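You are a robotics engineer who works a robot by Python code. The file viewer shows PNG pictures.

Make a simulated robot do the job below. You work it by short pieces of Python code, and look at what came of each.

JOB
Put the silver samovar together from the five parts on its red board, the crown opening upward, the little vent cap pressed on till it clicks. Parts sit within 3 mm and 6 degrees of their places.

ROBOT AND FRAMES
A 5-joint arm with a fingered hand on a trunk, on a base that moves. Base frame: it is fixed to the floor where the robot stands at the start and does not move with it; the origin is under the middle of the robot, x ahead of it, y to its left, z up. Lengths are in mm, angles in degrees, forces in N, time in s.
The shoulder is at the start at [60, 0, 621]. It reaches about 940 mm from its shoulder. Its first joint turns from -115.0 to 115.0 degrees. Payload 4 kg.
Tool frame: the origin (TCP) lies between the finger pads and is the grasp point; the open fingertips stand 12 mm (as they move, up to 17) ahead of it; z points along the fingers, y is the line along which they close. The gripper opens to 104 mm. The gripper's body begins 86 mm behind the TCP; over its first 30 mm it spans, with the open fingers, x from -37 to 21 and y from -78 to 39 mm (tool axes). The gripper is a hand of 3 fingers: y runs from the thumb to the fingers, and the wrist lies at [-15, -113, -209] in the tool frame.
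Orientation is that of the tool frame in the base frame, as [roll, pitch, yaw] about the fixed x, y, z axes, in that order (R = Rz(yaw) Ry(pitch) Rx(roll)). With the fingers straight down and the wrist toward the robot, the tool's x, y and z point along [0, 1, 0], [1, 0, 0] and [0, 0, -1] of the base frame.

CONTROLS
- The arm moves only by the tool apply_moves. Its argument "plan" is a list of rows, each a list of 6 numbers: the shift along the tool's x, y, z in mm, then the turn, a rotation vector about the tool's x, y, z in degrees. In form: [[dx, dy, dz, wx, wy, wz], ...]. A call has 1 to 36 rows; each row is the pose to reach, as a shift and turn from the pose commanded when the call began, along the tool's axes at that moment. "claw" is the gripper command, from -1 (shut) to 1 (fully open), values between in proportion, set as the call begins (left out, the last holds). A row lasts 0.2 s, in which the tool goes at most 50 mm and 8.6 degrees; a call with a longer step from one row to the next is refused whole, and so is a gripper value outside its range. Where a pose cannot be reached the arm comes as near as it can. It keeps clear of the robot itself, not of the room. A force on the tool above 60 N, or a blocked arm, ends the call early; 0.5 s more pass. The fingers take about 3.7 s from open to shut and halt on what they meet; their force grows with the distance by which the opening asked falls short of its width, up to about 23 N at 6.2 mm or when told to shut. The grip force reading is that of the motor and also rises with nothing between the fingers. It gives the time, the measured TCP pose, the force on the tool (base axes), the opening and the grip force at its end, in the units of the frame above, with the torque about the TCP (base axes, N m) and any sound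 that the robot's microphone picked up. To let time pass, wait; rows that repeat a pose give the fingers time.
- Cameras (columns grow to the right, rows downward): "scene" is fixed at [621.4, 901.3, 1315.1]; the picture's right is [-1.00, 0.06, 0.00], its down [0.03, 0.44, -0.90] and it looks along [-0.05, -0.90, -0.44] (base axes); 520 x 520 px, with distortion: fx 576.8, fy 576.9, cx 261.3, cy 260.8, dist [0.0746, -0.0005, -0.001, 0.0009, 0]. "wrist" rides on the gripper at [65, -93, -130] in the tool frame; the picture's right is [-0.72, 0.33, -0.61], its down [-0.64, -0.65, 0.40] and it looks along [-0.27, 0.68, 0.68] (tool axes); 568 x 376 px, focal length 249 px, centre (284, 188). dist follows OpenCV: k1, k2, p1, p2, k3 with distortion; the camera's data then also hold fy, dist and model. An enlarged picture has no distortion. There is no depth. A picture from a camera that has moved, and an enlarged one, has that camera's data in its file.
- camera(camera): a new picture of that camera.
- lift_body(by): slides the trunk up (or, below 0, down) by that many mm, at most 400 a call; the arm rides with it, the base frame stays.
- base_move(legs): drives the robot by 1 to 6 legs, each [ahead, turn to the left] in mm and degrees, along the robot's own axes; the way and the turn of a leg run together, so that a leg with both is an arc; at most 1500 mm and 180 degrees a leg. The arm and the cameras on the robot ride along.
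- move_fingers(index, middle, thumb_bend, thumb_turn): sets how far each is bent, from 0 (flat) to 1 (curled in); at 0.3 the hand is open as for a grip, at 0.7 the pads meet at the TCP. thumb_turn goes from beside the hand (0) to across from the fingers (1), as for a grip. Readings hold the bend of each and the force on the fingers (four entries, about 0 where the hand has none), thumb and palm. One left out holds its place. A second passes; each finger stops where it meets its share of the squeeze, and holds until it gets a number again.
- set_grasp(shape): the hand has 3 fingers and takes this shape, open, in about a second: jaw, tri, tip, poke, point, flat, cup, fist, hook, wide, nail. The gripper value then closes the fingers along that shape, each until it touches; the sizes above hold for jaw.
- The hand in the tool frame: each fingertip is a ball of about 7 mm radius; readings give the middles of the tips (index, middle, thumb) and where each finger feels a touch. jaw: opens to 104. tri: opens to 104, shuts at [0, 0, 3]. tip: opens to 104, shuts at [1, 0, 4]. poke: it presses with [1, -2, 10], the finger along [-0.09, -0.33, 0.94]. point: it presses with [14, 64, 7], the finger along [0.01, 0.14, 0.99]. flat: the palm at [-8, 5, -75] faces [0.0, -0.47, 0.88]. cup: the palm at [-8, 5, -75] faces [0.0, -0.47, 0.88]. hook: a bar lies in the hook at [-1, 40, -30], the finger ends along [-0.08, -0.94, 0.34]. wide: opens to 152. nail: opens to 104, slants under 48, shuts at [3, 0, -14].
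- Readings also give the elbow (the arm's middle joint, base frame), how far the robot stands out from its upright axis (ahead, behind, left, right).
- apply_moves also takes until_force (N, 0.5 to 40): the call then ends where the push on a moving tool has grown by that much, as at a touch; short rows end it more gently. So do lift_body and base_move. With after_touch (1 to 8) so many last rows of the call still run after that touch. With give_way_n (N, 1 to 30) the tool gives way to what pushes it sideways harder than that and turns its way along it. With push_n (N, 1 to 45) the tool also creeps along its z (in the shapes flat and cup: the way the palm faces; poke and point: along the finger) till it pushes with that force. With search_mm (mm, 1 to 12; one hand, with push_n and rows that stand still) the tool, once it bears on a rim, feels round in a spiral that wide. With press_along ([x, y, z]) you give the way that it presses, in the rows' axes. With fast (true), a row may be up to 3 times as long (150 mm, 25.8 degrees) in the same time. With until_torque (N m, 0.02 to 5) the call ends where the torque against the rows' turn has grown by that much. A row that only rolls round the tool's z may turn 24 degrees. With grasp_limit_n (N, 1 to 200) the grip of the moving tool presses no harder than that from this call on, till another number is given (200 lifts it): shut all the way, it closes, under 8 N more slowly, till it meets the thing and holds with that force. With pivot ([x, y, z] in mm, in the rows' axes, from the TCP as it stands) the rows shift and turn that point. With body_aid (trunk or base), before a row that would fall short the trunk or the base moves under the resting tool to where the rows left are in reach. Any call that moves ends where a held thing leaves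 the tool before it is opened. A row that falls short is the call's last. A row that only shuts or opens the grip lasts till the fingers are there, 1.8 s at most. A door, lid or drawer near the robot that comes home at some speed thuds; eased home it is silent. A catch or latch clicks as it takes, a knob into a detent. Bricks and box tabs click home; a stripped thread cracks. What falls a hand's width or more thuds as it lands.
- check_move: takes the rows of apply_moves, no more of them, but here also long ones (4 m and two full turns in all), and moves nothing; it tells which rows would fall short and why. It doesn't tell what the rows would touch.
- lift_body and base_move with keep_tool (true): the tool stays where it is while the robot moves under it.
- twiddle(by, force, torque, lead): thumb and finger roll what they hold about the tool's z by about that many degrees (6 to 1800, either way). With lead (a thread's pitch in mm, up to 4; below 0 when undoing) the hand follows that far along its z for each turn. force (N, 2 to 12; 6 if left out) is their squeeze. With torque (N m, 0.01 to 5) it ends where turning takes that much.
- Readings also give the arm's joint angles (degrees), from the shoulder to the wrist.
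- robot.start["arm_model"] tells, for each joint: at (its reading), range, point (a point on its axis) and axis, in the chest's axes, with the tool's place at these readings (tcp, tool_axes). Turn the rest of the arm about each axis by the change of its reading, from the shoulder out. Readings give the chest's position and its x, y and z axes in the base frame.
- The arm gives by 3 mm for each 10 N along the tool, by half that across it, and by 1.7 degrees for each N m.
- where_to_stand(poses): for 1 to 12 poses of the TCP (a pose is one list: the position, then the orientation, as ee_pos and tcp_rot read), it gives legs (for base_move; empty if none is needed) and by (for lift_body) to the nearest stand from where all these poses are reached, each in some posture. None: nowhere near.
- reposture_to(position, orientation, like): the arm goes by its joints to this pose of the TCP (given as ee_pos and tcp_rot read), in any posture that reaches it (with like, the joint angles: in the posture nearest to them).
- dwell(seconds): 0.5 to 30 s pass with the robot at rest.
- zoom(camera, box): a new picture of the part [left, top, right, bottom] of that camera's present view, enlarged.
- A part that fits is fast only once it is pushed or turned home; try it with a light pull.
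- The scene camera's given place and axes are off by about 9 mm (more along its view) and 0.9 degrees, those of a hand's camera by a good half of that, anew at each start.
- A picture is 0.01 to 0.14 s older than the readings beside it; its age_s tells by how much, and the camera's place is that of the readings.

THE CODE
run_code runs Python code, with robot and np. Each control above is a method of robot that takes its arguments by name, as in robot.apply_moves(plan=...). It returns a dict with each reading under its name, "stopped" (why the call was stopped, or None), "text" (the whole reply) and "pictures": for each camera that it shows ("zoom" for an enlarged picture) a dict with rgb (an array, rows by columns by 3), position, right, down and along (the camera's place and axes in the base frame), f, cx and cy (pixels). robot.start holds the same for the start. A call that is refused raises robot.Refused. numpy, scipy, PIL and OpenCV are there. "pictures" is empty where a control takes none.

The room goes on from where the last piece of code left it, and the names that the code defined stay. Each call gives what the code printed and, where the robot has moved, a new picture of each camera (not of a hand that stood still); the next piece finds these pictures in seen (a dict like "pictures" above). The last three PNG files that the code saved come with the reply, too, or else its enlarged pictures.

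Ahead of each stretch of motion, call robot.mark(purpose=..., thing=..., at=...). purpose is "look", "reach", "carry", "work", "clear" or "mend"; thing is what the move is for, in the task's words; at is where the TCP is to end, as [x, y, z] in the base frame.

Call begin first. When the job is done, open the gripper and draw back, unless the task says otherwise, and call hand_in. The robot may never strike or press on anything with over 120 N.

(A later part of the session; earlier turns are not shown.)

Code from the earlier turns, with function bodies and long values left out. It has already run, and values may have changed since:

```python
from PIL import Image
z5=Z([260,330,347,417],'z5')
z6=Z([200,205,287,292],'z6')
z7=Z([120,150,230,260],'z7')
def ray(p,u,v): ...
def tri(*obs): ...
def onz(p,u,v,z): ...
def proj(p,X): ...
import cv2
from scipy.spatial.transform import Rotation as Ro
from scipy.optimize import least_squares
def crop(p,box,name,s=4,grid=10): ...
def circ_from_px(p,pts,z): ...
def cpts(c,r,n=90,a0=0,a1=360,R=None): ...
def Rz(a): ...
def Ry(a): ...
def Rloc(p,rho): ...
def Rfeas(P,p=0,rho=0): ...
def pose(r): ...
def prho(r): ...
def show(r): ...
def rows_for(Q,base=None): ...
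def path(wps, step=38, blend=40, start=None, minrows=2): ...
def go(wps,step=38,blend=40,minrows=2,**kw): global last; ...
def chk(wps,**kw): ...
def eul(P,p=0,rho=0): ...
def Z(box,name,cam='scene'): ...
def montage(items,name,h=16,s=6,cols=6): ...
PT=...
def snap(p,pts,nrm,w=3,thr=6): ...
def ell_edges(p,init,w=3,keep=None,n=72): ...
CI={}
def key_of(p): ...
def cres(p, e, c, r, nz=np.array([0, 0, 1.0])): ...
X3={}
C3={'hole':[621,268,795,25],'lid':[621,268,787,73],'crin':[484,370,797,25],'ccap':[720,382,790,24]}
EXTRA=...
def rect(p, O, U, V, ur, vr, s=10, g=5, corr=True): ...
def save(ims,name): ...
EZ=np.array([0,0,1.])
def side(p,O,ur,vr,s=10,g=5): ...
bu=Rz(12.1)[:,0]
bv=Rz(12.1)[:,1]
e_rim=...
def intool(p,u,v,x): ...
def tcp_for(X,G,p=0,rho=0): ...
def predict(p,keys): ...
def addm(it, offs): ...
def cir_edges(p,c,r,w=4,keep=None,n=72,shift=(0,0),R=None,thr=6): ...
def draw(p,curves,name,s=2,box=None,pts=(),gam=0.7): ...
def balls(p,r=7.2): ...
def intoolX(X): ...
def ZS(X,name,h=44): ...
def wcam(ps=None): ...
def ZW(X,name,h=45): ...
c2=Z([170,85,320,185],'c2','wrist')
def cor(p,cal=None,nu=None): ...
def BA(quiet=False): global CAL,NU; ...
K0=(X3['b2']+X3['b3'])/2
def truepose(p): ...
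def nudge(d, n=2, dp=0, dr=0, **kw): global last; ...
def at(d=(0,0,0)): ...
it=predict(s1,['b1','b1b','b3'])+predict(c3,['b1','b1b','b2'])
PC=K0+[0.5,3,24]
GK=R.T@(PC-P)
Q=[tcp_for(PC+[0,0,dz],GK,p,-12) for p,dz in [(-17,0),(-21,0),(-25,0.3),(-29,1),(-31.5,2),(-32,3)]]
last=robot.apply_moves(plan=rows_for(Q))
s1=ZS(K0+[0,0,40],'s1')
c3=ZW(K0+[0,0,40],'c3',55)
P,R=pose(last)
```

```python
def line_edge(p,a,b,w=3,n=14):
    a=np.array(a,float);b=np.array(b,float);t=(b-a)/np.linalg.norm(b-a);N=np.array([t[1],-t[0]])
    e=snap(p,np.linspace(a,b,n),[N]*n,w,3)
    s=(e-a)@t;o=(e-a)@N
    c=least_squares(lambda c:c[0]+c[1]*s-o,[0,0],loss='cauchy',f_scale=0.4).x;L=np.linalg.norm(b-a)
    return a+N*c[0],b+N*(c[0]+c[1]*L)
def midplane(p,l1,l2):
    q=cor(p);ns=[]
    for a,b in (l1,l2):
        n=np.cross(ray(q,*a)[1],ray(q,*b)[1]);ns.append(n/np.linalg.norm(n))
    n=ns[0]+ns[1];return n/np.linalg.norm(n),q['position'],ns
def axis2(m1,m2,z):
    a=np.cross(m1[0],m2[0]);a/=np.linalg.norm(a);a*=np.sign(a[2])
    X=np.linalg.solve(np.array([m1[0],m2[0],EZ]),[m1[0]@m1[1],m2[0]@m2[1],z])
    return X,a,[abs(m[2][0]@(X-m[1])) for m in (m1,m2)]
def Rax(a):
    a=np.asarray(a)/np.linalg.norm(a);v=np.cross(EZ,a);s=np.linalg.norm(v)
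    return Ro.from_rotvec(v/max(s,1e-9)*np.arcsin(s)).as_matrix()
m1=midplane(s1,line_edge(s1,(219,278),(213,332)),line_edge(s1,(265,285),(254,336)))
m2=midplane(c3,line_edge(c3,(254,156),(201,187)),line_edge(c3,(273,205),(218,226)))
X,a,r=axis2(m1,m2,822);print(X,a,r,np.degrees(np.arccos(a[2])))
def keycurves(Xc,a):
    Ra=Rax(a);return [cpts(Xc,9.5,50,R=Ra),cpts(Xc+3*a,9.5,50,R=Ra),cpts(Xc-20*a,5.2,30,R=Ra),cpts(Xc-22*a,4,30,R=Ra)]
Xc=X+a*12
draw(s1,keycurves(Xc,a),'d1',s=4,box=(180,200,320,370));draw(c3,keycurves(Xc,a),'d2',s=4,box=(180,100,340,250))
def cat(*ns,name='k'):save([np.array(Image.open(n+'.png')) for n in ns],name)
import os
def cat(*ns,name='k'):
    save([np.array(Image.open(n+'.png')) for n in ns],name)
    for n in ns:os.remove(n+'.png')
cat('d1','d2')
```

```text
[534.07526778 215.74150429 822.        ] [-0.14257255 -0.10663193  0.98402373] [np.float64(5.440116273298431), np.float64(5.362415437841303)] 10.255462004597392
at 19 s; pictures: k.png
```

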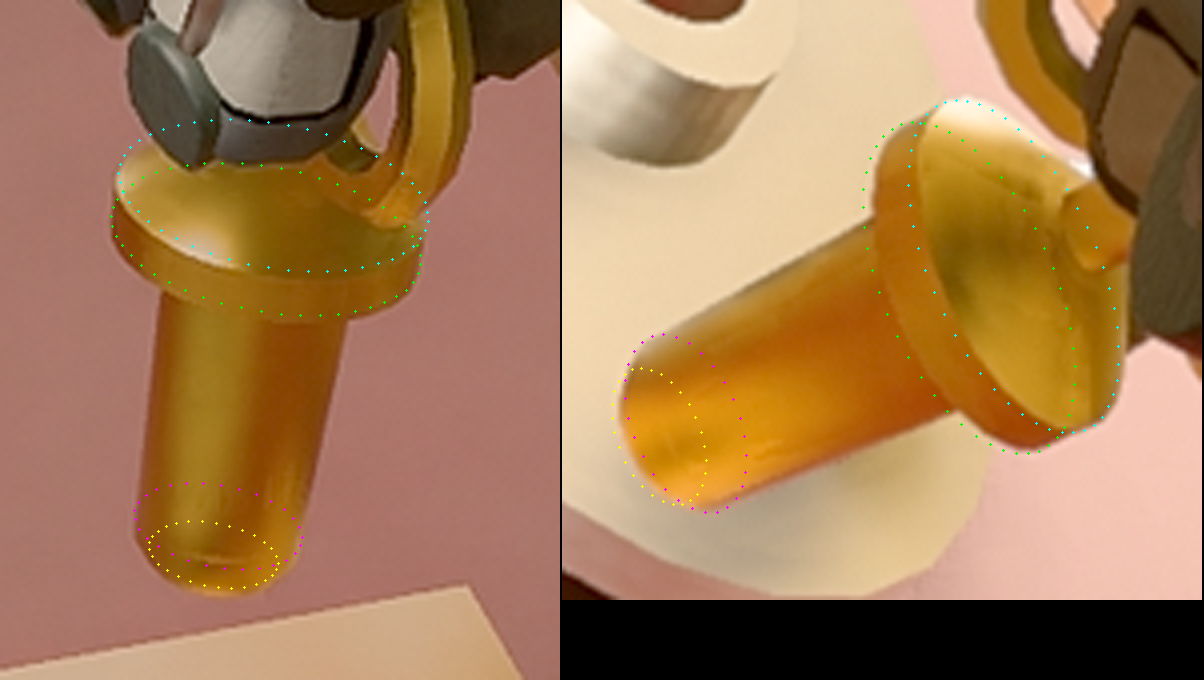

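```python
def upright(a_t,x0=(0,0)):
    return least_squares(lambda q:(Rloc(*q)@a_t)[:2],x0).x
P,R=pose(last);kA=R.T@a;kC=R.T@(Xc-P);pr=upright(kA,(-25,-10));print(kA,kC,pr)
SA=np.r_[C3['foot'][:2],0]
o,d=ray(cor(z6),272.5,231.5);TAP=o+d*((SA-o)@bv)/(d@bv);print(TAP,(SA-TAP)@bu)
w=tcp_for(TAP+[0,0,22+10],kC,*pr);print(w)
W=[[520,185,925,-29,-11],[555,45,985,*pr],w+[0,0,14,0,0],w]
chk(W,step=30,blend=60)
robot.mark(purpose='carry',thing='tap key',at=[float(x) for x in w[:3]])
go(W,step=30,blend=60)
s2=ZS(TAP+[0,0,25],'s2');c4=ZW(TAP+[0,0,20],'c4',50)
```

```text
[-0.21752825  0.3467979  -0.91236653] [ 1.48976151  3.12172154 19.88941468] [-21.67144588 -14.7517293 ]
[587.2685972   27.00969328 902.34597972] 111.92569129789214
[577.02521778  27.54601485 951.7338746  -21.67144588 -14.7517293 ]
12 every row is in reach
{'stopped': None, 't': 21.3, 'ee_pos': [578.3, 28.0, 951.7], 'tcp_rot': [158.9, 12.5, 100.2], 'force': [0.5, 0.0, -0.4], 'wrist_torque': [-0.01, 0.02, 0.01], 'opening': 2.4, 'grasp_force': 4.3, 'bend': [0.58, 0.61, 0.77, 1.0], 'finger forces': [3.0, 1.4, 0.1, 0.0, 4.4, 0.0], 'fingertips': [[4.3, 21.5, 5.9], [-10.5, 17.1, 6.1], [4.0, 5.7, -4.2]], 'joint angles': [-2.5, 6.7, 0.0, 132.8, 0.0, -18.5, -14.6], 'chest position': [0.8, -0.0, 1018.4]}
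['touch: [[7.9, 16.6, -0.1], [-9.4, 12.0, 4.3], [1.8, 12.5, -2.5]]', "joints allow a turn about the tool's z of: [0.0, 0.0]"]
at 21 s; pictures: scene, wrist, s2.png, c4.png
```

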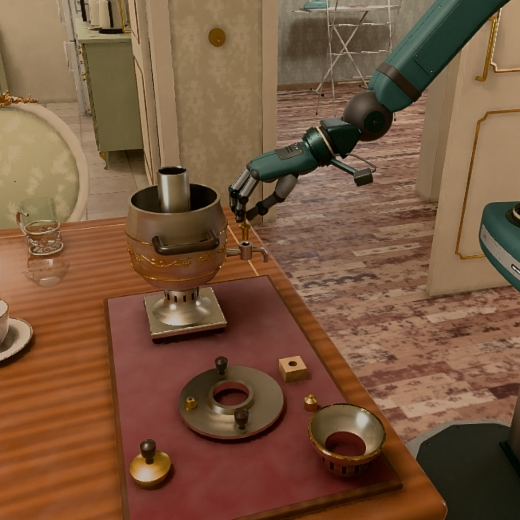

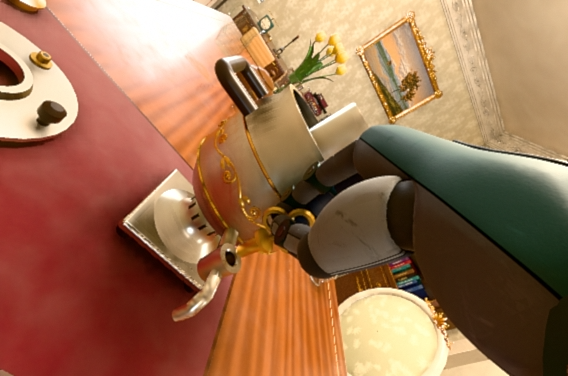

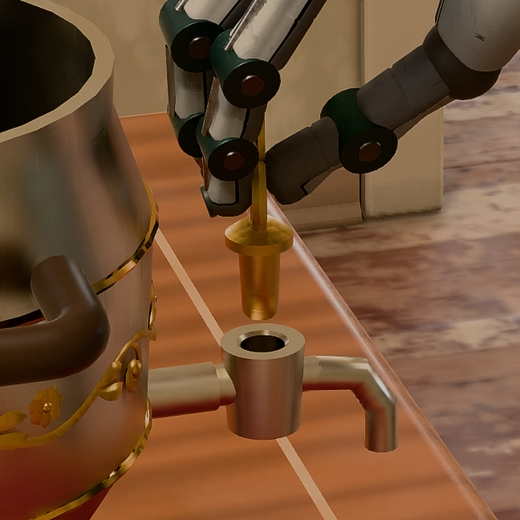

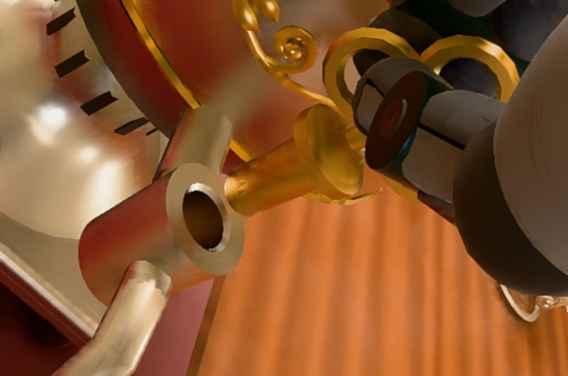

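```python
c5=Z([0,30,160,136],'c5','wrist');c6=Z([250,75,400,175],'c6','wrist');c7=Z([110,170,260,270],'c7','wrist')
CI['tap']=[(z6,ell_edges(z6,[(229,231),(245,218),(272,214),(300,218),(314,231),(300,245),(272,250),(243,245)],w=2)),
           (c4,ell_edges(c4,[(166,197),(174,171),(195,163),(225,183),(244,235),(236,266),(215,275),(182,247)],keep=lambda u,v:not(u>220 and v<222)))]
C3['tap']=np.r_[TAP,12]
CI['foot'].append((c7,cir_edges(c7,C3['foot'][:3],C3['foot'][3],w=5,keep=lambda u,v:u<265 and v>75)))
it=predict(c5,['stub','knobA']);montage(it,'m')
draw(c4,[],'d1',s=3,box=(140,130,300,300),pts=CI['tap'][1][1]);draw(z6,[],'d2',s=3,box=(210,190,340,280),pts=CI['tap'][0][1]);draw(c7,[],'d3',s=2,box=(130,50,400,376),pts=CI['foot'][-1][1]);cat('d1','d2','d3')
draw(c6,[cpts(SA+[0,0,997],70.5),cpts(SA+[0,0,1039],23)],'d')
```

```text
at 21 s; pictures: m.png, k.png, d.png
```

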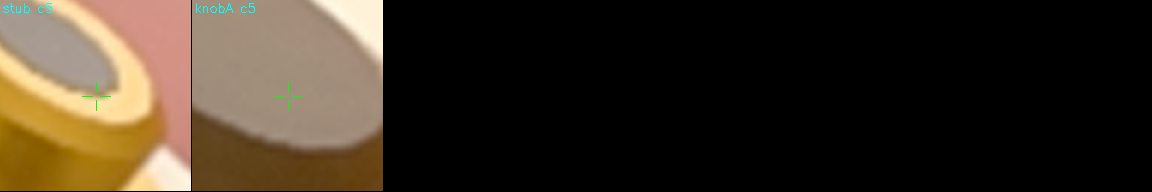

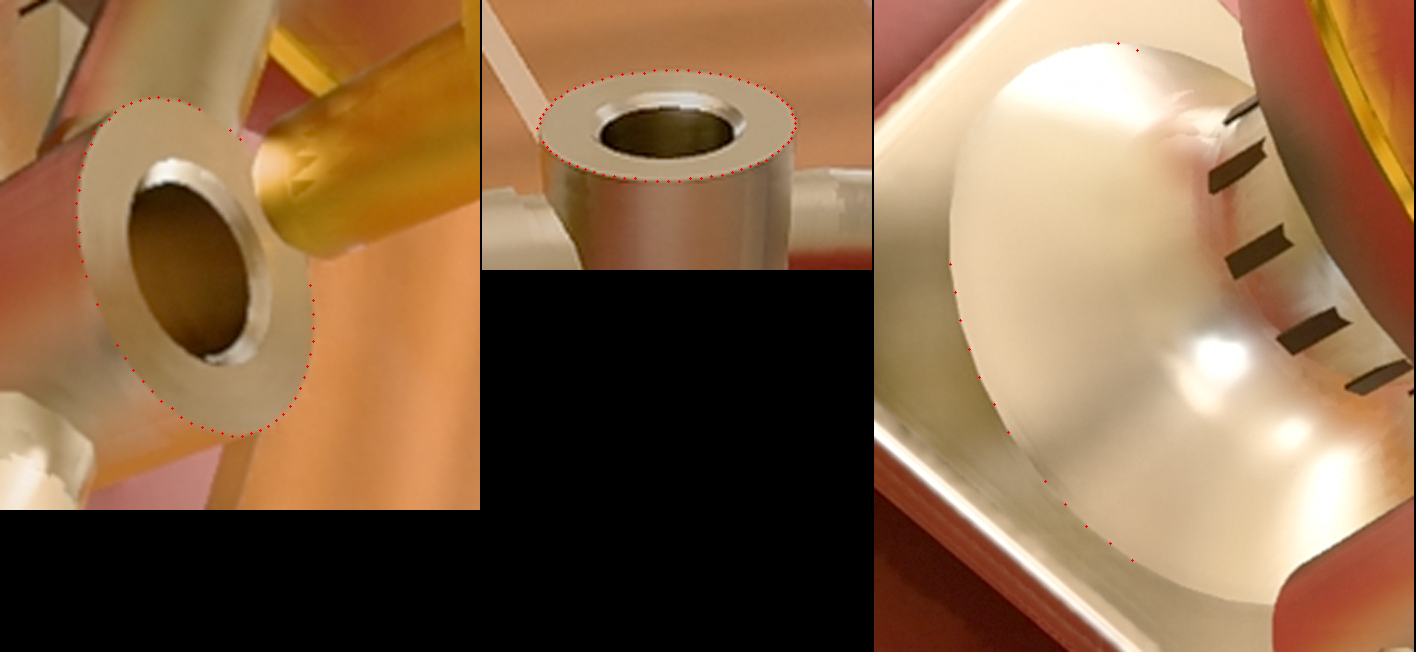

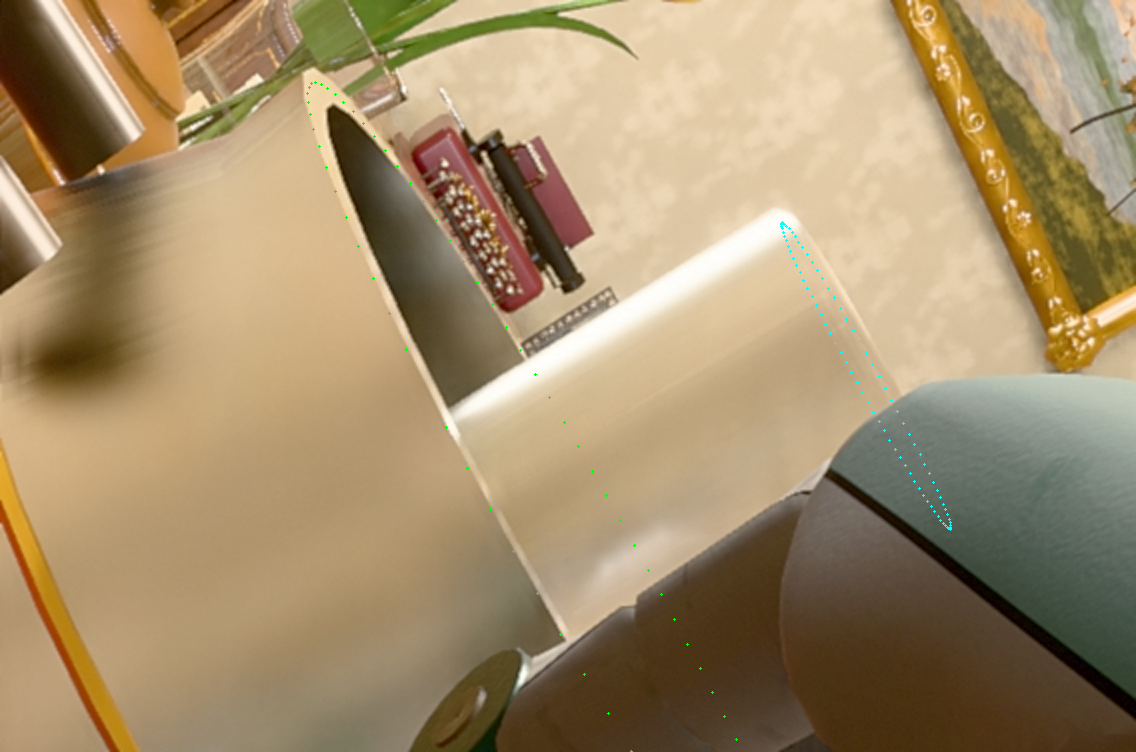

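```python
def blob(p,u,v,tol=14):
    im=cv2.GaussianBlur(p['rgb'],(0,0),0.7);m=np.zeros((im.shape[0]+2,im.shape[1]+2),np.uint8)
    cv2.floodFill(im.copy(),m,(int(u),int(v)),0,(tol,)*3,(tol,)*3,4|cv2.FLOODFILL_FIXED_RANGE|cv2.FLOODFILL_MASK_ONLY)
    y,x=np.nonzero(m[1:-1,1:-1]);return x.mean()+.5,y.mean()+.5,len(x)
for k,p,u,v in it:
    b=blob(p,u-7,v-7);print(k,u,v,b);PT[k].append((p,b[0],b[1]))
CI['rim']=[(z7,e_rim)];C3['rim']=[697,51,997.5,65.5]
CI['rim'].append((c6,np.vstack([snap(c6,np.array([(165,65),(171,87),(182,114),(195,143),(208,171),(219,195),(167,53),(180,60),(200,84),(220,113),(240,144),(256,170)],float),np.array([(1,-.2)]*2+[(.9,-.42)]*4+[(0,1),(.7,-.7)]+[(.83,-.55)]*4),3)])))
EXTRA.append(lambda X,C:(C['rim'][:2]-C['foot'][:2])/0.1)
BA(True)
TAP=C3['tap'][:3].copy()
m1=midplane(s2,line_edge(s2,(239,258),(242,305)),line_edge(s2,(280,258),(278,305)))
m2=midplane(c4,line_edge(c4,(290,141),(236,170)),line_edge(c4,(306,196),(252,214)))
X,a,r=axis2(m1,m2,TAP[2]+10);print(X-TAP,a,r,np.degrees(np.arccos(a[2])))
```

```text
stub 171.1 97.6 (np.float64(163.42307692307693), np.float64(88.64685314685315), 143)
knobA 210.8 280.6 (np.float64(203.70646506777894), np.float64(272.4124087591241), 959)
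   foot c7 14 rms 0.83
scene [-0.14  0.79  4.03 -0.78  0.4   0.54] [1.47 0.91 2.69 0.06 0.1  0.06]
wrist [ 0.06 -0.49  2.94 -0.12  0.16 -0.08] [0.58 1.59 0.6  0.09 0.08 0.08]
[  48.1  198.7 1149.3] [ 0.27  0.21 -0.   -0.07 -0.03 -0.01]
[376.3 219.4 954.8] [ 0.47  0.53 -1.1   0.04  0.06  0.07]
[ 429.5   87.7 1023.9] [ 0.08  0.43  0.45 -0.05  0.08 -0.08]
[ 320.6  250.7 1073.8] [-0.82 -0.56  0.    0.06 -0.05  0.04]
[375.3 216.9 904.4] [-0.15 -0.76  0.35  0.01 -0.04 -0.03]
knobA [632.8 216.3 810.8] [0.6 1.4 0.9]
knobB [608.4 329.4 810.8] [0.6 1.5 0.9]
stub [675.3 284.8 797.2] [0.7 1.5 1. ]
vcap [512.9 286.9 796.7] [0.5 1.4 0.9]
b1 [509.6 226.  792.7] [0.5 1.3 0.9]
b1b [509.7 225.9 772.9] [0.5 1.3 0.9]
b2 [516.3 194.8 792.7] [0.5 1.3 0.9]
b3 [541.1 232.9 792.8] [0.5 1.4 0.9]
b2b [516.3 194.9 772.8] [0.5 1.3 0.9]
brd [432.2 414.2 772.7] [0.6 1.5 0.9]
hole [620.9 272.8 792.8  24.8] [0.6 1.4 0.9 0.1]
lid [620.8 272.7 784.7  71.6] [0.6 1.4 0.9 0.1]
crin [484.8 379.  792.7  24.5] [0.5 1.5 0.9 0.1]
ccap [719.  384.6 785.9  23.7] [0.8 1.6 0.9 0.1]
foot [696.5  51.4 796.7  51.8] [0.7 1.3 1.  0.1]
tap [587.4  27.8 902.5  12. ] [0.6 1.3 1.  0. ]
rim [696.5  51.4 997.1  65.4] [0.7 1.3 1.1 0.1]
[ 0.59062139  1.52469393 10.        ] [-0.00736306 -0.05870444  0.99824825] [np.float64(4.89340295221141), np.float64(5.139242417491874)] 3.3918511993569664
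at 21 s; pictures: none, as the robot has not moved
```

```python
def rel(ds,**kw):
    # list of offsets [dx,dy,dz(,dpitch,droll)] in base axes from the present pose
    global last
    s=np.r_[pose(last)[0],prho(last)[0]];base=(s[:3],Rfeas(s[:3],s[3],s[4]))
    Q=[s+np.r_[d,0,0][:5] for d in ds]
    last=robot.apply_moves(plan=rows_for(Q,base),**kw);show(last);return last
robot.mark(purpose='carry',thing='tap key',at=at([-0.6,-1.2,-32]))
rel([[-0.5,-1,-4]]+[[-0.6,-1.2,-z] for z in (8,12,16,20,24,27,29.5,31.5)],until_force=3)
s2=ZS(TAP+[0,0,15],'s2');c4b=ZW(TAP+[0,0,10],'c4b',50)
```

```text
{'stopped': None, 't': 23.5, 'ee_pos': [576.2, 28.3, 921.6], 'tcp_rot': [158.8, 12.6, 100.1], 'force': [0.5, 0.2, -0.3], 'wrist_torque': [-0.03, 0.01, 0.03], 'opening': 2.4, 'grasp_force': 4.6, 'bend': [0.58, 0.61, 0.77, 1.0], 'finger forces': [2.9, 1.5, 0.1, 0.0, 4.3, 0.0], 'fingertips': [[4.3, 21.5, 5.9], [-10.5, 17.1, 6.1], [4.0, 5.7, -4.2]], 'joint angles': [-2.5, 10.9, 0.0, 134.3, 0.0, -24.1, -14.6], 'chest position': [0.9, -0.0, 1018.4]}
['touch: [[7.2, 16.7, 0.1], [-9.0, 11.3, 4.3], [1.8, 11.8, -2.1]]', "joints allow a turn about the tool's z of: [0.0, 0.0]"]
at 23 s; pictures: scene, wrist, s2.png, c4b.png
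```

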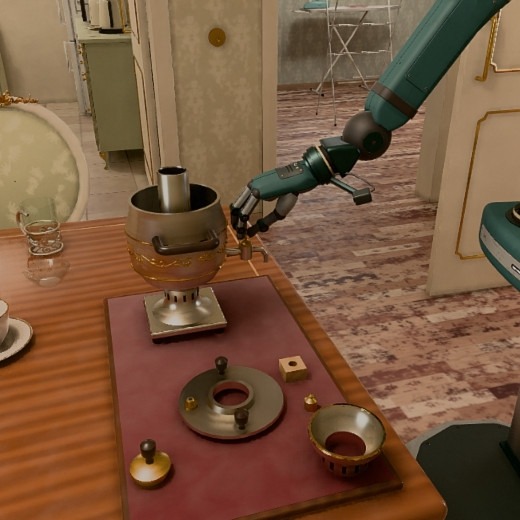

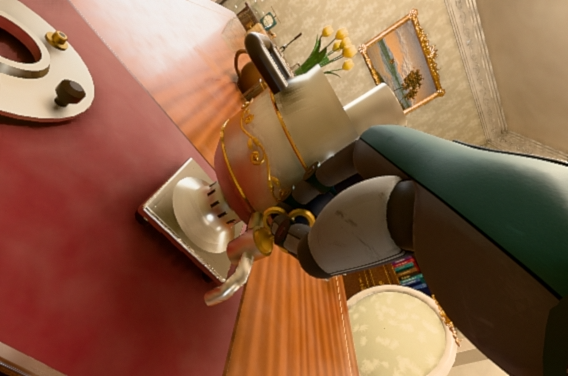

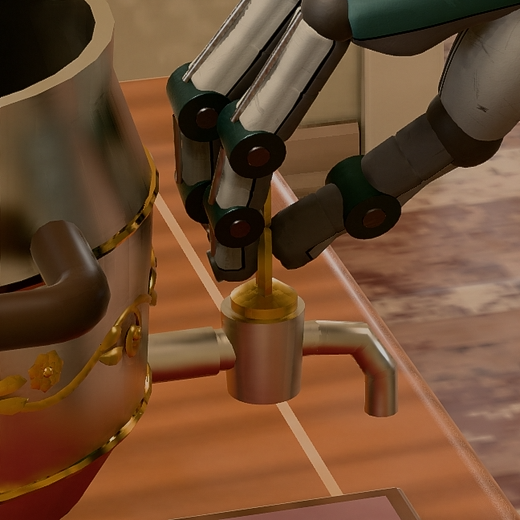

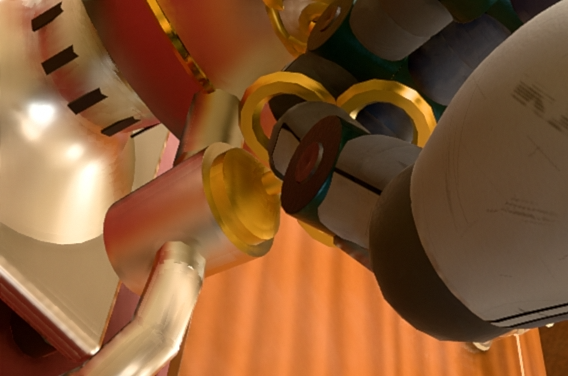

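```python
robot.mark(purpose='clear',thing='tap key',at=at())
last=robot.move_fingers(index=0.595,middle=0.53,thumb_bend=0.58);show(last)
s2=ZS(TAP+[0,0,15],'s2');c4b=ZW(TAP+[0,0,18],'c4b',45)
def bowcurves(O,yaw,a=EZ):
    Rk=Rax(a)@Rz(yaw);Rc=Rk[:,[1,2,0]]
    return [np.vstack([cpts(O+Rk@[t,y,z],r,40,R=Rc) for y,z,r in((10,18,9.3),(-10,18,9.3),(0,33,9.8)) for t in (0,)]),cpts(O,9.5,40,R=Rk),cpts(O+2.7*a,9.5,40,R=Rk)]
draw(s2,bowcurves(TAP,12.1),'d1',s=3,box=(180,130,340,350));draw(c4b,bowcurves(TAP,12.1),'d2',s=3,box=(150,70,440,290));cat('d1','d2')
```

```text
{'stopped': None, 't': 24.7, 'ee_pos': [576.0, 28.3, 922.0], 'tcp_rot': [158.8, 12.6, 100.1], 'force': [-0.7, -0.5, -0.5], 'wrist_torque': [-0.02, -0.02, 0.03], 'opening': 32.0, 'grasp_force': 0.8, 'bend': [0.58, 0.54, 0.58, 1.0], 'finger forces': [0.2, 0.5, 0.1, 0.0, 0.1, 0.0], 'fingertips': [[6.0, 21.1, 4.0], [-11.5, 29.3, 3.8], [0.3, -24.1, 2.8]], 'joint angles': [-2.4, 10.8, 0.0, 134.3, 0.0, -24.1, -14.6], 'chest position': [0.7, -0.0, 1018.4]}
['mean force: [0.19, 0.03, -0.01]', 'touch: [-, [-8.6, 51.9, -10.9], -]']
at 25 s; pictures: scene, wrist, s2.png, c4b.png, k.png
```

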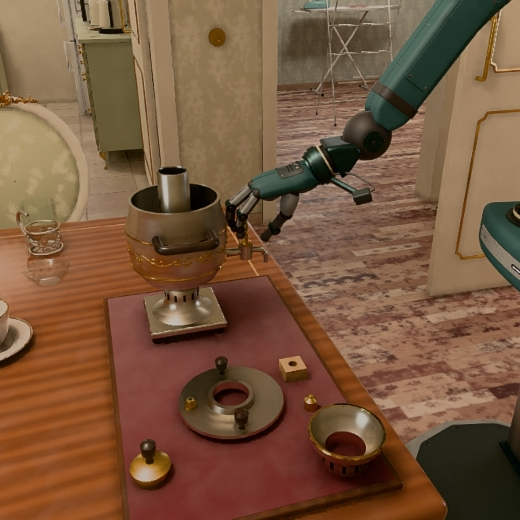

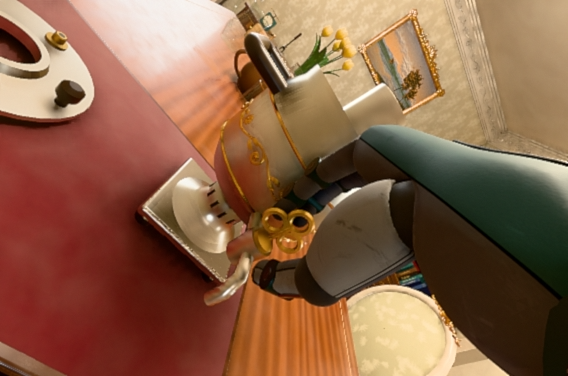

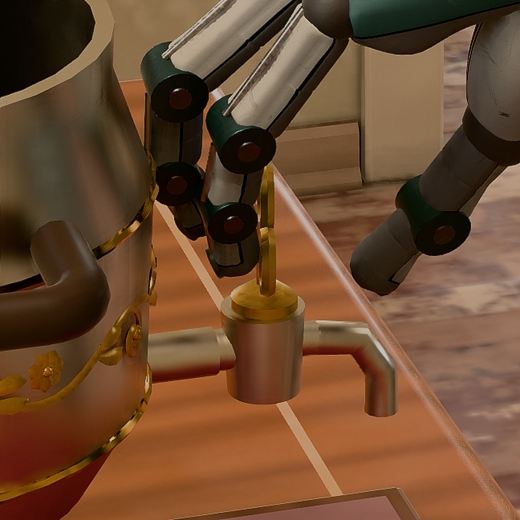

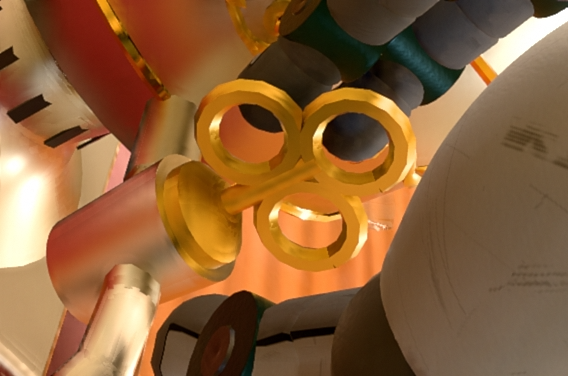

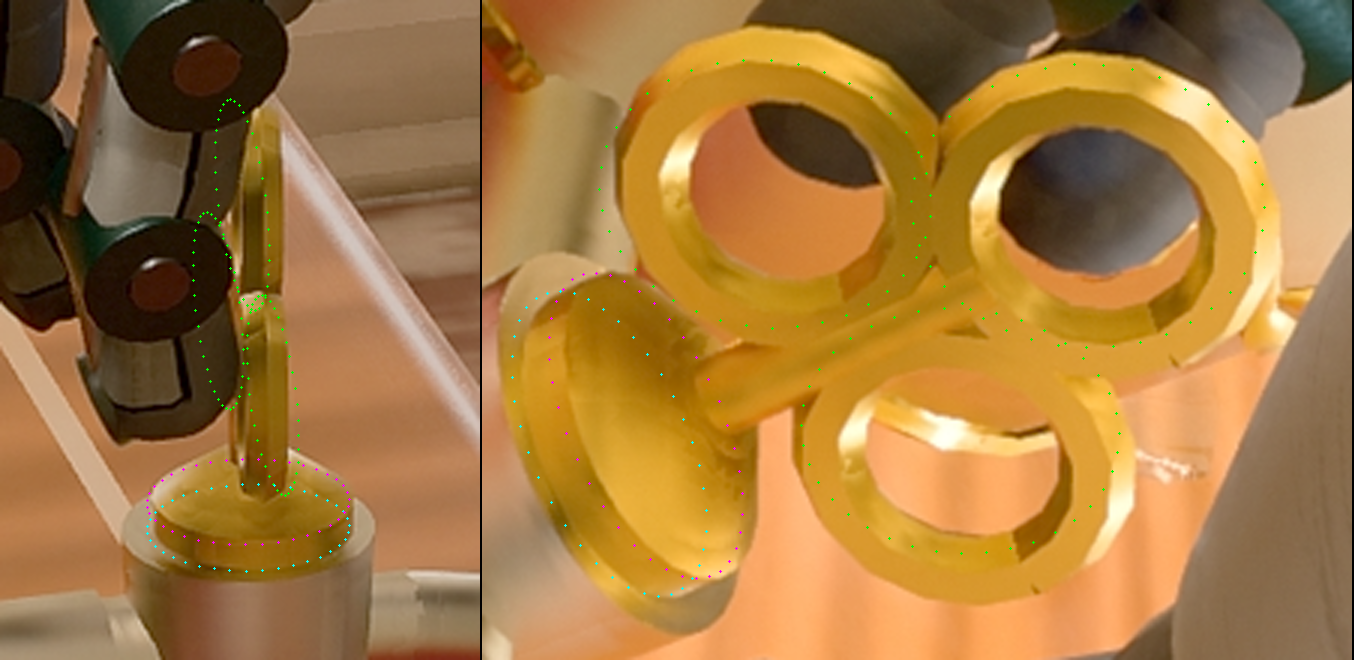

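```python
ZB=772.8
V0=np.r_[X3['vcap'][:2],ZB];ST=X3['stub'].copy()
def rings(O,prof,n=40,R=None):
    R=np.eye(3) if R is None else R
    return [cpts(np.asarray(O)+R[:,2]*z,r,n,R=R) for r,z in prof]
VP=[(8.5,0),(8.5,15),(2.8,18),(3.8,21.3)]
SP=[(8.5,-12.3),(8.5,-9.3),(5,-9.3),(5,-1.5),(3.7,0)]
s3=ZS(ST,'s3')
draw(z5,rings(V0,VP),'d1',s=4,box=(250,365,355,500));draw(c2,rings(V0,VP),'d2',s=4,box=(15,230,165,365));draw(s3,rings(ST,SP),'d3',s=4,box=(205,235,320,350));cat('d1','d2','d3')
P,R=pose(last);T=P+np.array(last['fingertips'])@R.T-TAP;print((T@np.stack([bu,bv,EZ],1)).round(1))
```

```text
[[ 10.3   8.9  22. ]
 [ 17.3  -7.8  28.9]
 [-32.5   1.5   8.4]]
at 25 s; pictures: s3.png, k.png
```

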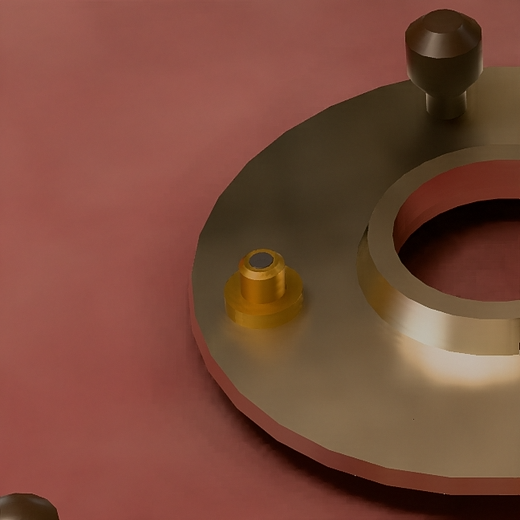

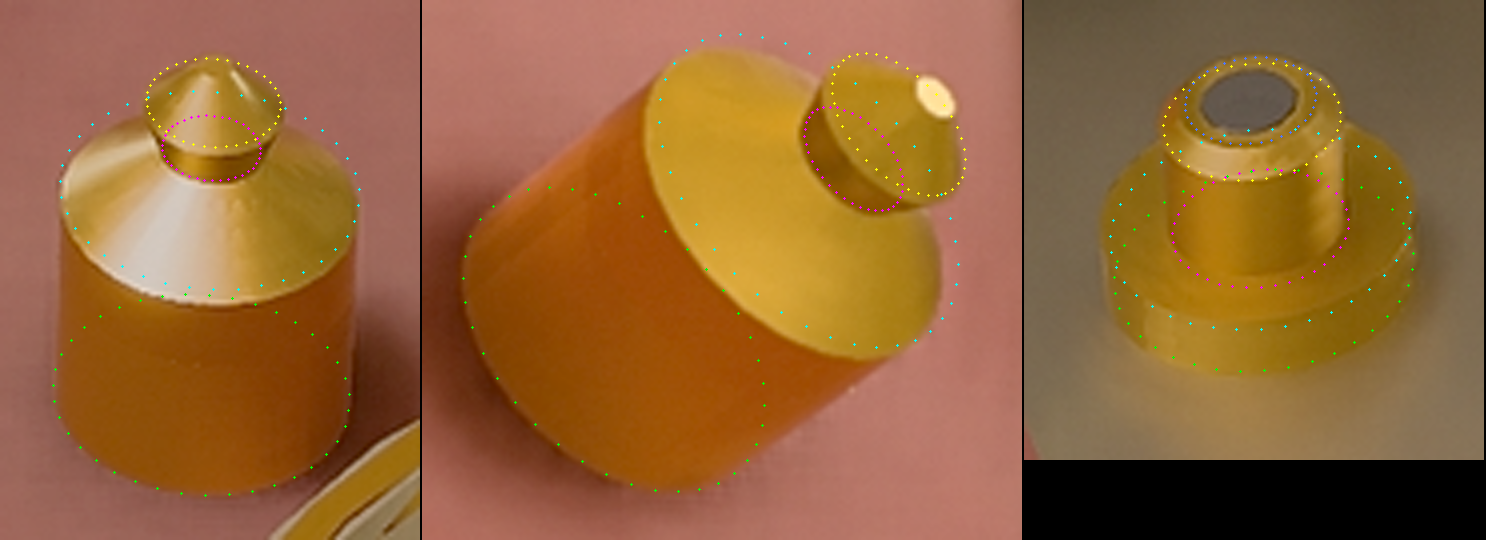

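```python
s=np.r_[pose(last)[0],prho(last)[0]];base=(s[:3],Rfeas(s[:3],s[3],s[4]))
Q=[s+np.r_[-b*bu+v*bv+z*EZ,0,0] for b,v,z in [(0.8,3,0),(2,7,0),(2.4,11,0),(2.4,17,1),(2.4,27,5),(2.4,42,10),(5,60,14)]]
robot.mark(purpose='clear',thing='tap key',at=[float(x) for x in Q[-1][:3]])
last=robot.apply_moves(plan=rows_for(Q,base));show(last)
GV=np.array([-2.2,1.3,14.])
w=tcp_for(V0+[0,0,27],GV)
robot.mark(purpose='reach',thing='vent cap',at=[float(x) for x in w[:3]])
go([[535,180,920,-10,-7],w+[0,0,35,0,0],w],step=34,blend=60,claw=-0.28)
s2=ZS(TAP+[0,0,15],'s2');s4=ZS(V0+[0,0,25],'s4');d1=ZW(V0+[0,0,20],'d1',55)
draw(s2,bowcurves(TAP,12.1),'x1',s=3,box=(180,130,340,350));draw(s4,balls(s4)+rings(V0,VP),'x2',s=2,box=(120,100,400,400));draw(d1,balls(d1)+rings(V0,VP),'x3',s=2,box=(150,50,500,376));cat('x1','x2','x3')
```

```text
{'stopped': None, 't': 26.8, 'ee_pos': [558.9, 86.1, 934.9], 'tcp_rot': [158.9, 12.4, 106.8], 'force': [0.0, -0.5, 0.0], 'wrist_torque': [0.04, 0.0, 0.03], 'opening': 32.5, 'grasp_force': 0.0, 'bend': [0.59, 0.53, 0.57, 1.0], 'finger forces': [0.0, 0.0, 0.0, 0.1, 0.0, 0.1], 'fingertips': [[6.0, 21.1, 4.0], [-11.5, 29.3, 3.8], [-1.5, -25.1, 2.7]], 'joint angles': [-9.1, 7.3, 0.0, 135.6, 0.0, -21.8, -14.6], 'chest position': [0.7, -0.0, 1018.4]}
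["joints allow a turn about the tool's z of: [0.0, 0.0]"]
{'stopped': None, 't': 29.2, 'ee_pos': [508.3, 288.3, 812.4], 'tcp_rot': [179.8, 0.0, 121.0], 'force': [-1.0, -0.9, 1.3], 'wrist_torque': [-0.02, -0.02, 0.0], 'opening': 37.4, 'grasp_force': 0.1, 'bend': [0.56, 0.55, 0.56, 1.0], 'finger forces': [0.0, 0.1, 0.0, 0.0, 0.0, 0.0], 'fingertips': [[5.3, 26.3, 3.7], [-10.5, 25.3, 3.6], [0.1, -27.1, 3.3]], 'joint angles': [-31.0, 28.4, 0.0, 118.6, 0.0, -4.1, -0.1], 'chest position': [0.7, -0.0, 1018.4]}
["joints allow a turn about the tool's z of: [0.0, 0.0]"]
at 29 s; pictures: scene, wrist, s4.png, d1.png, k.png
```

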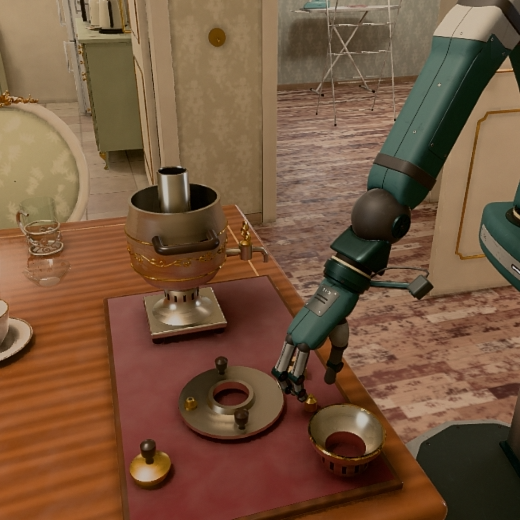

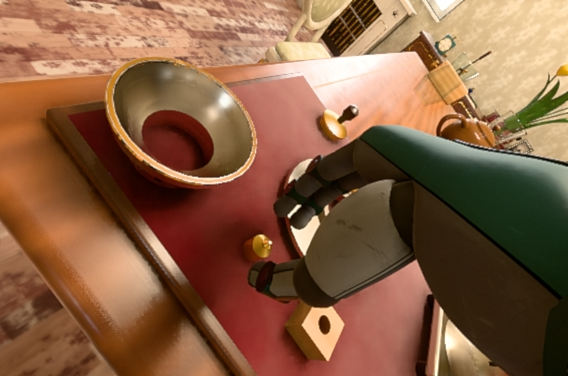

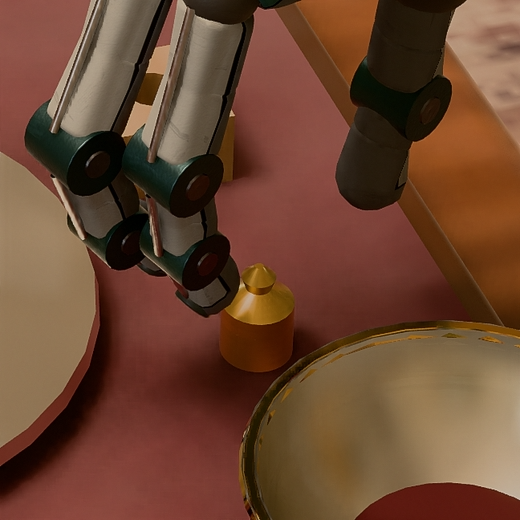

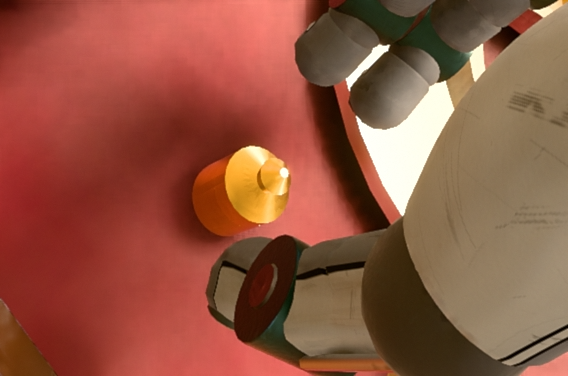

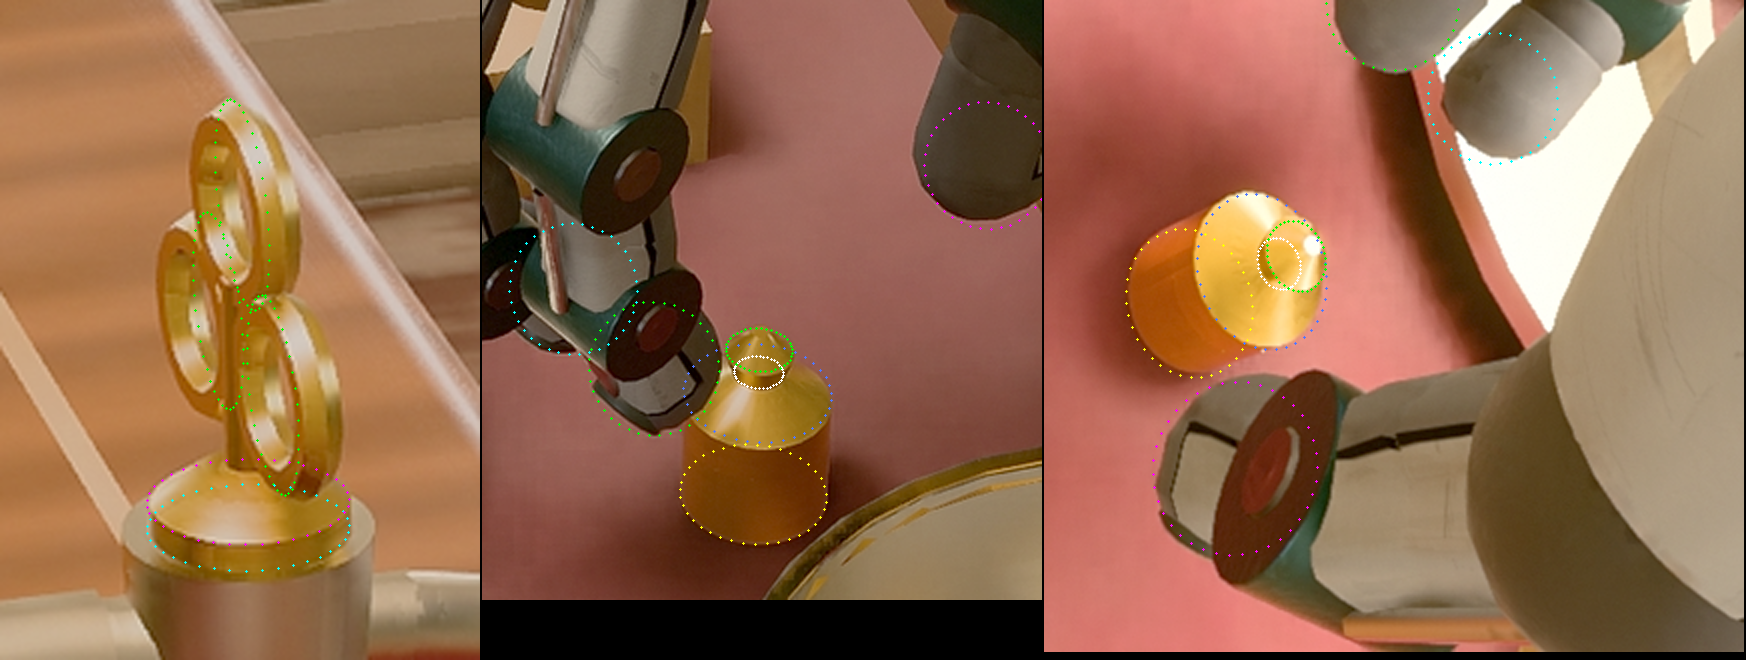

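```python
w=tcp_for(V0+[0,0,0.7],GV);print(w)
robot.mark(purpose='reach',thing='vent cap',at=[float(x) for x in w[:3]])
go([w+[0,0,14,0,0],w],step=9,claw=-0.46,grasp_limit_n=200)
print(intoolX(V0))
s4=ZS(V0+[0,0,25],'s4');d1=ZW(V0+[0,0,10],'d1',55)
VP=[(8.5,0),(8.5,14),(3.8,21)]
draw(s4,balls(s4)+rings(V0,VP),'x2',s=2,box=(120,150,400,450));draw(d1,balls(d1)+rings(V0,VP),'x3',s=2,box=(150,20,500,346));cat('x2','x3')
```

```text
[510.6646576  288.08580285 787.5          0.           0.        ]
{'stopped': None, 't': 30.5, 'ee_pos': [512.2, 286.9, 789.9], 'tcp_rot': [-179.8, 0.1, 121.0], 'force': [0.1, 0.7, 0.6], 'wrist_torque': [0.0, 0.03, 0.01], 'opening': 29.9, 'grasp_force': 0.1, 'bend': [0.6, 0.59, 0.58, 1.0], 'finger forces': [0.0, 0.1, 0.0, 0.0, 0.1, 0.0], 'fingertips': [[6.1, 20.1, 4.0], [-11.3, 21.9, 4.2], [0.0, -22.2, 2.6]], 'joint angles': [-30.8, 32.1, 0.0, 117.5, 0.0, -6.4, -0.1], 'chest position': [0.8, 0.1, 1018.4]}
["joints allow a turn about the tool's z of: [0.0, 0.0]"]
[-0.4  0.7 17.1]
at 30 s; pictures: scene, wrist, s4.png, d1.png, k.png
```

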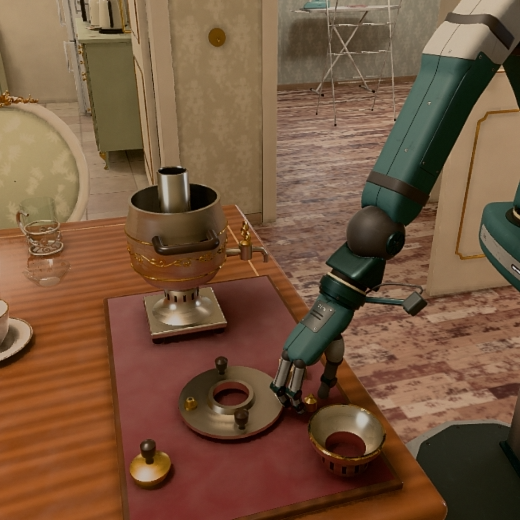

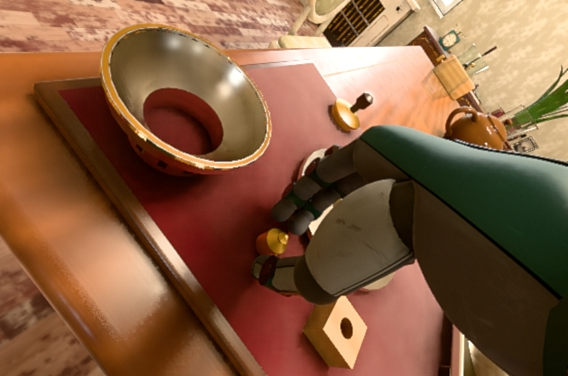

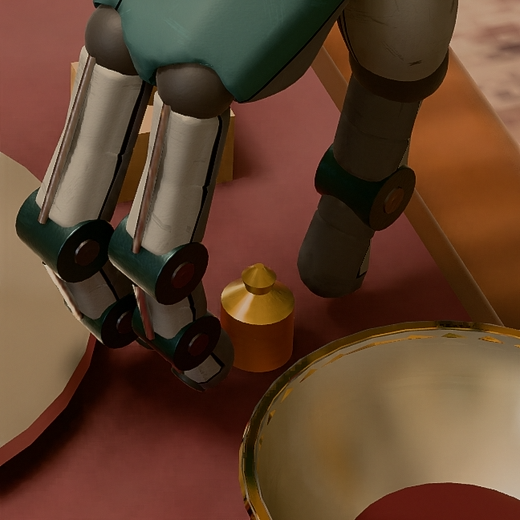

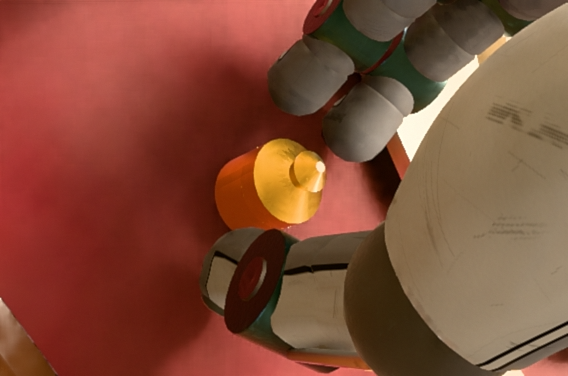

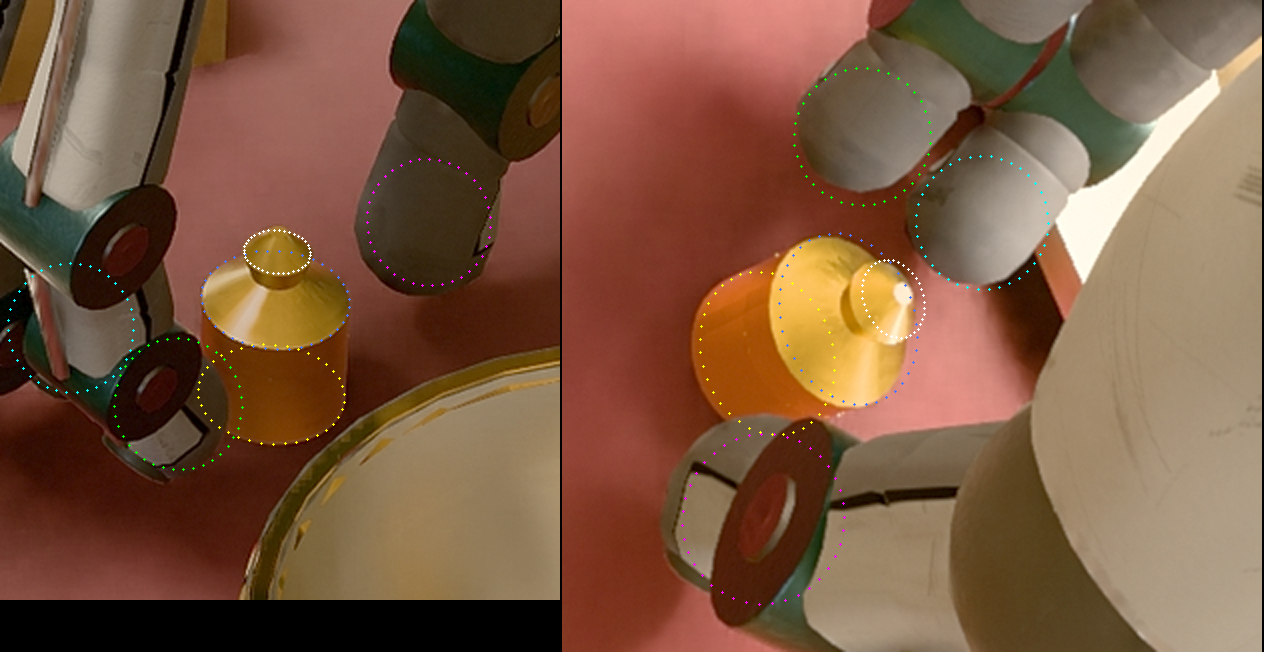

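```python
robot.mark(purpose='reach',thing='vent cap',at=[510.7,288.1,787.3])
last=robot.apply_moves(plan=[[1.9,-0.7,1.9,0,0,0]]*6,claw=-1);show(last)
print(intoolX(V0))
s4=ZS(V0+[0,0,25],'s4');d1=ZW(V0+[0,0,10],'d1',45)
draw(s4,rings(V0,VP),'x2',s=2,box=(120,150,400,450));draw(d1,rings(V0,VP),'x3',s=2,box=(150,20,500,346));cat('x2','x3')
```

```text
{'stopped': None, 't': 32.1, 'ee_pos': [512.1, 289.3, 788.2], 'tcp_rot': [-179.8, 0.0, 121.0], 'force': [-0.5, 0.1, -0.4], 'wrist_torque': [0.03, 0.0, 0.01], 'opening': 10.0, 'grasp_force': 16.4, 'bend': [0.68, 0.69, 0.65, 1.0], 'finger forces': [6.9, 6.1, 0.0, 0.0, 12.8, 0.0], 'fingertips': [[5.7, 10.1, 3.5], [-11.7, 9.2, 4.6], [0.5, -12.6, 2.3]], 'joint angles': [-30.9, 32.3, 0.0, 117.7, 0.0, -6.7, 0.0], 'chest position': [0.7, 0.1, 1018.4]}
['mean force: [-0.02, -0.01, 0.25]', 'touch: [[2.9, 7.1, 3.5], [-8.8, 5.8, 4.4], [0.4, -8.6, 3.3]]', "joints allow a turn about the tool's z of: [0.0, 0.0]"]
[-2.5 -0.5 15.4]
at 32 s; pictures: scene, wrist, s4.png, d1.png, k.png
```

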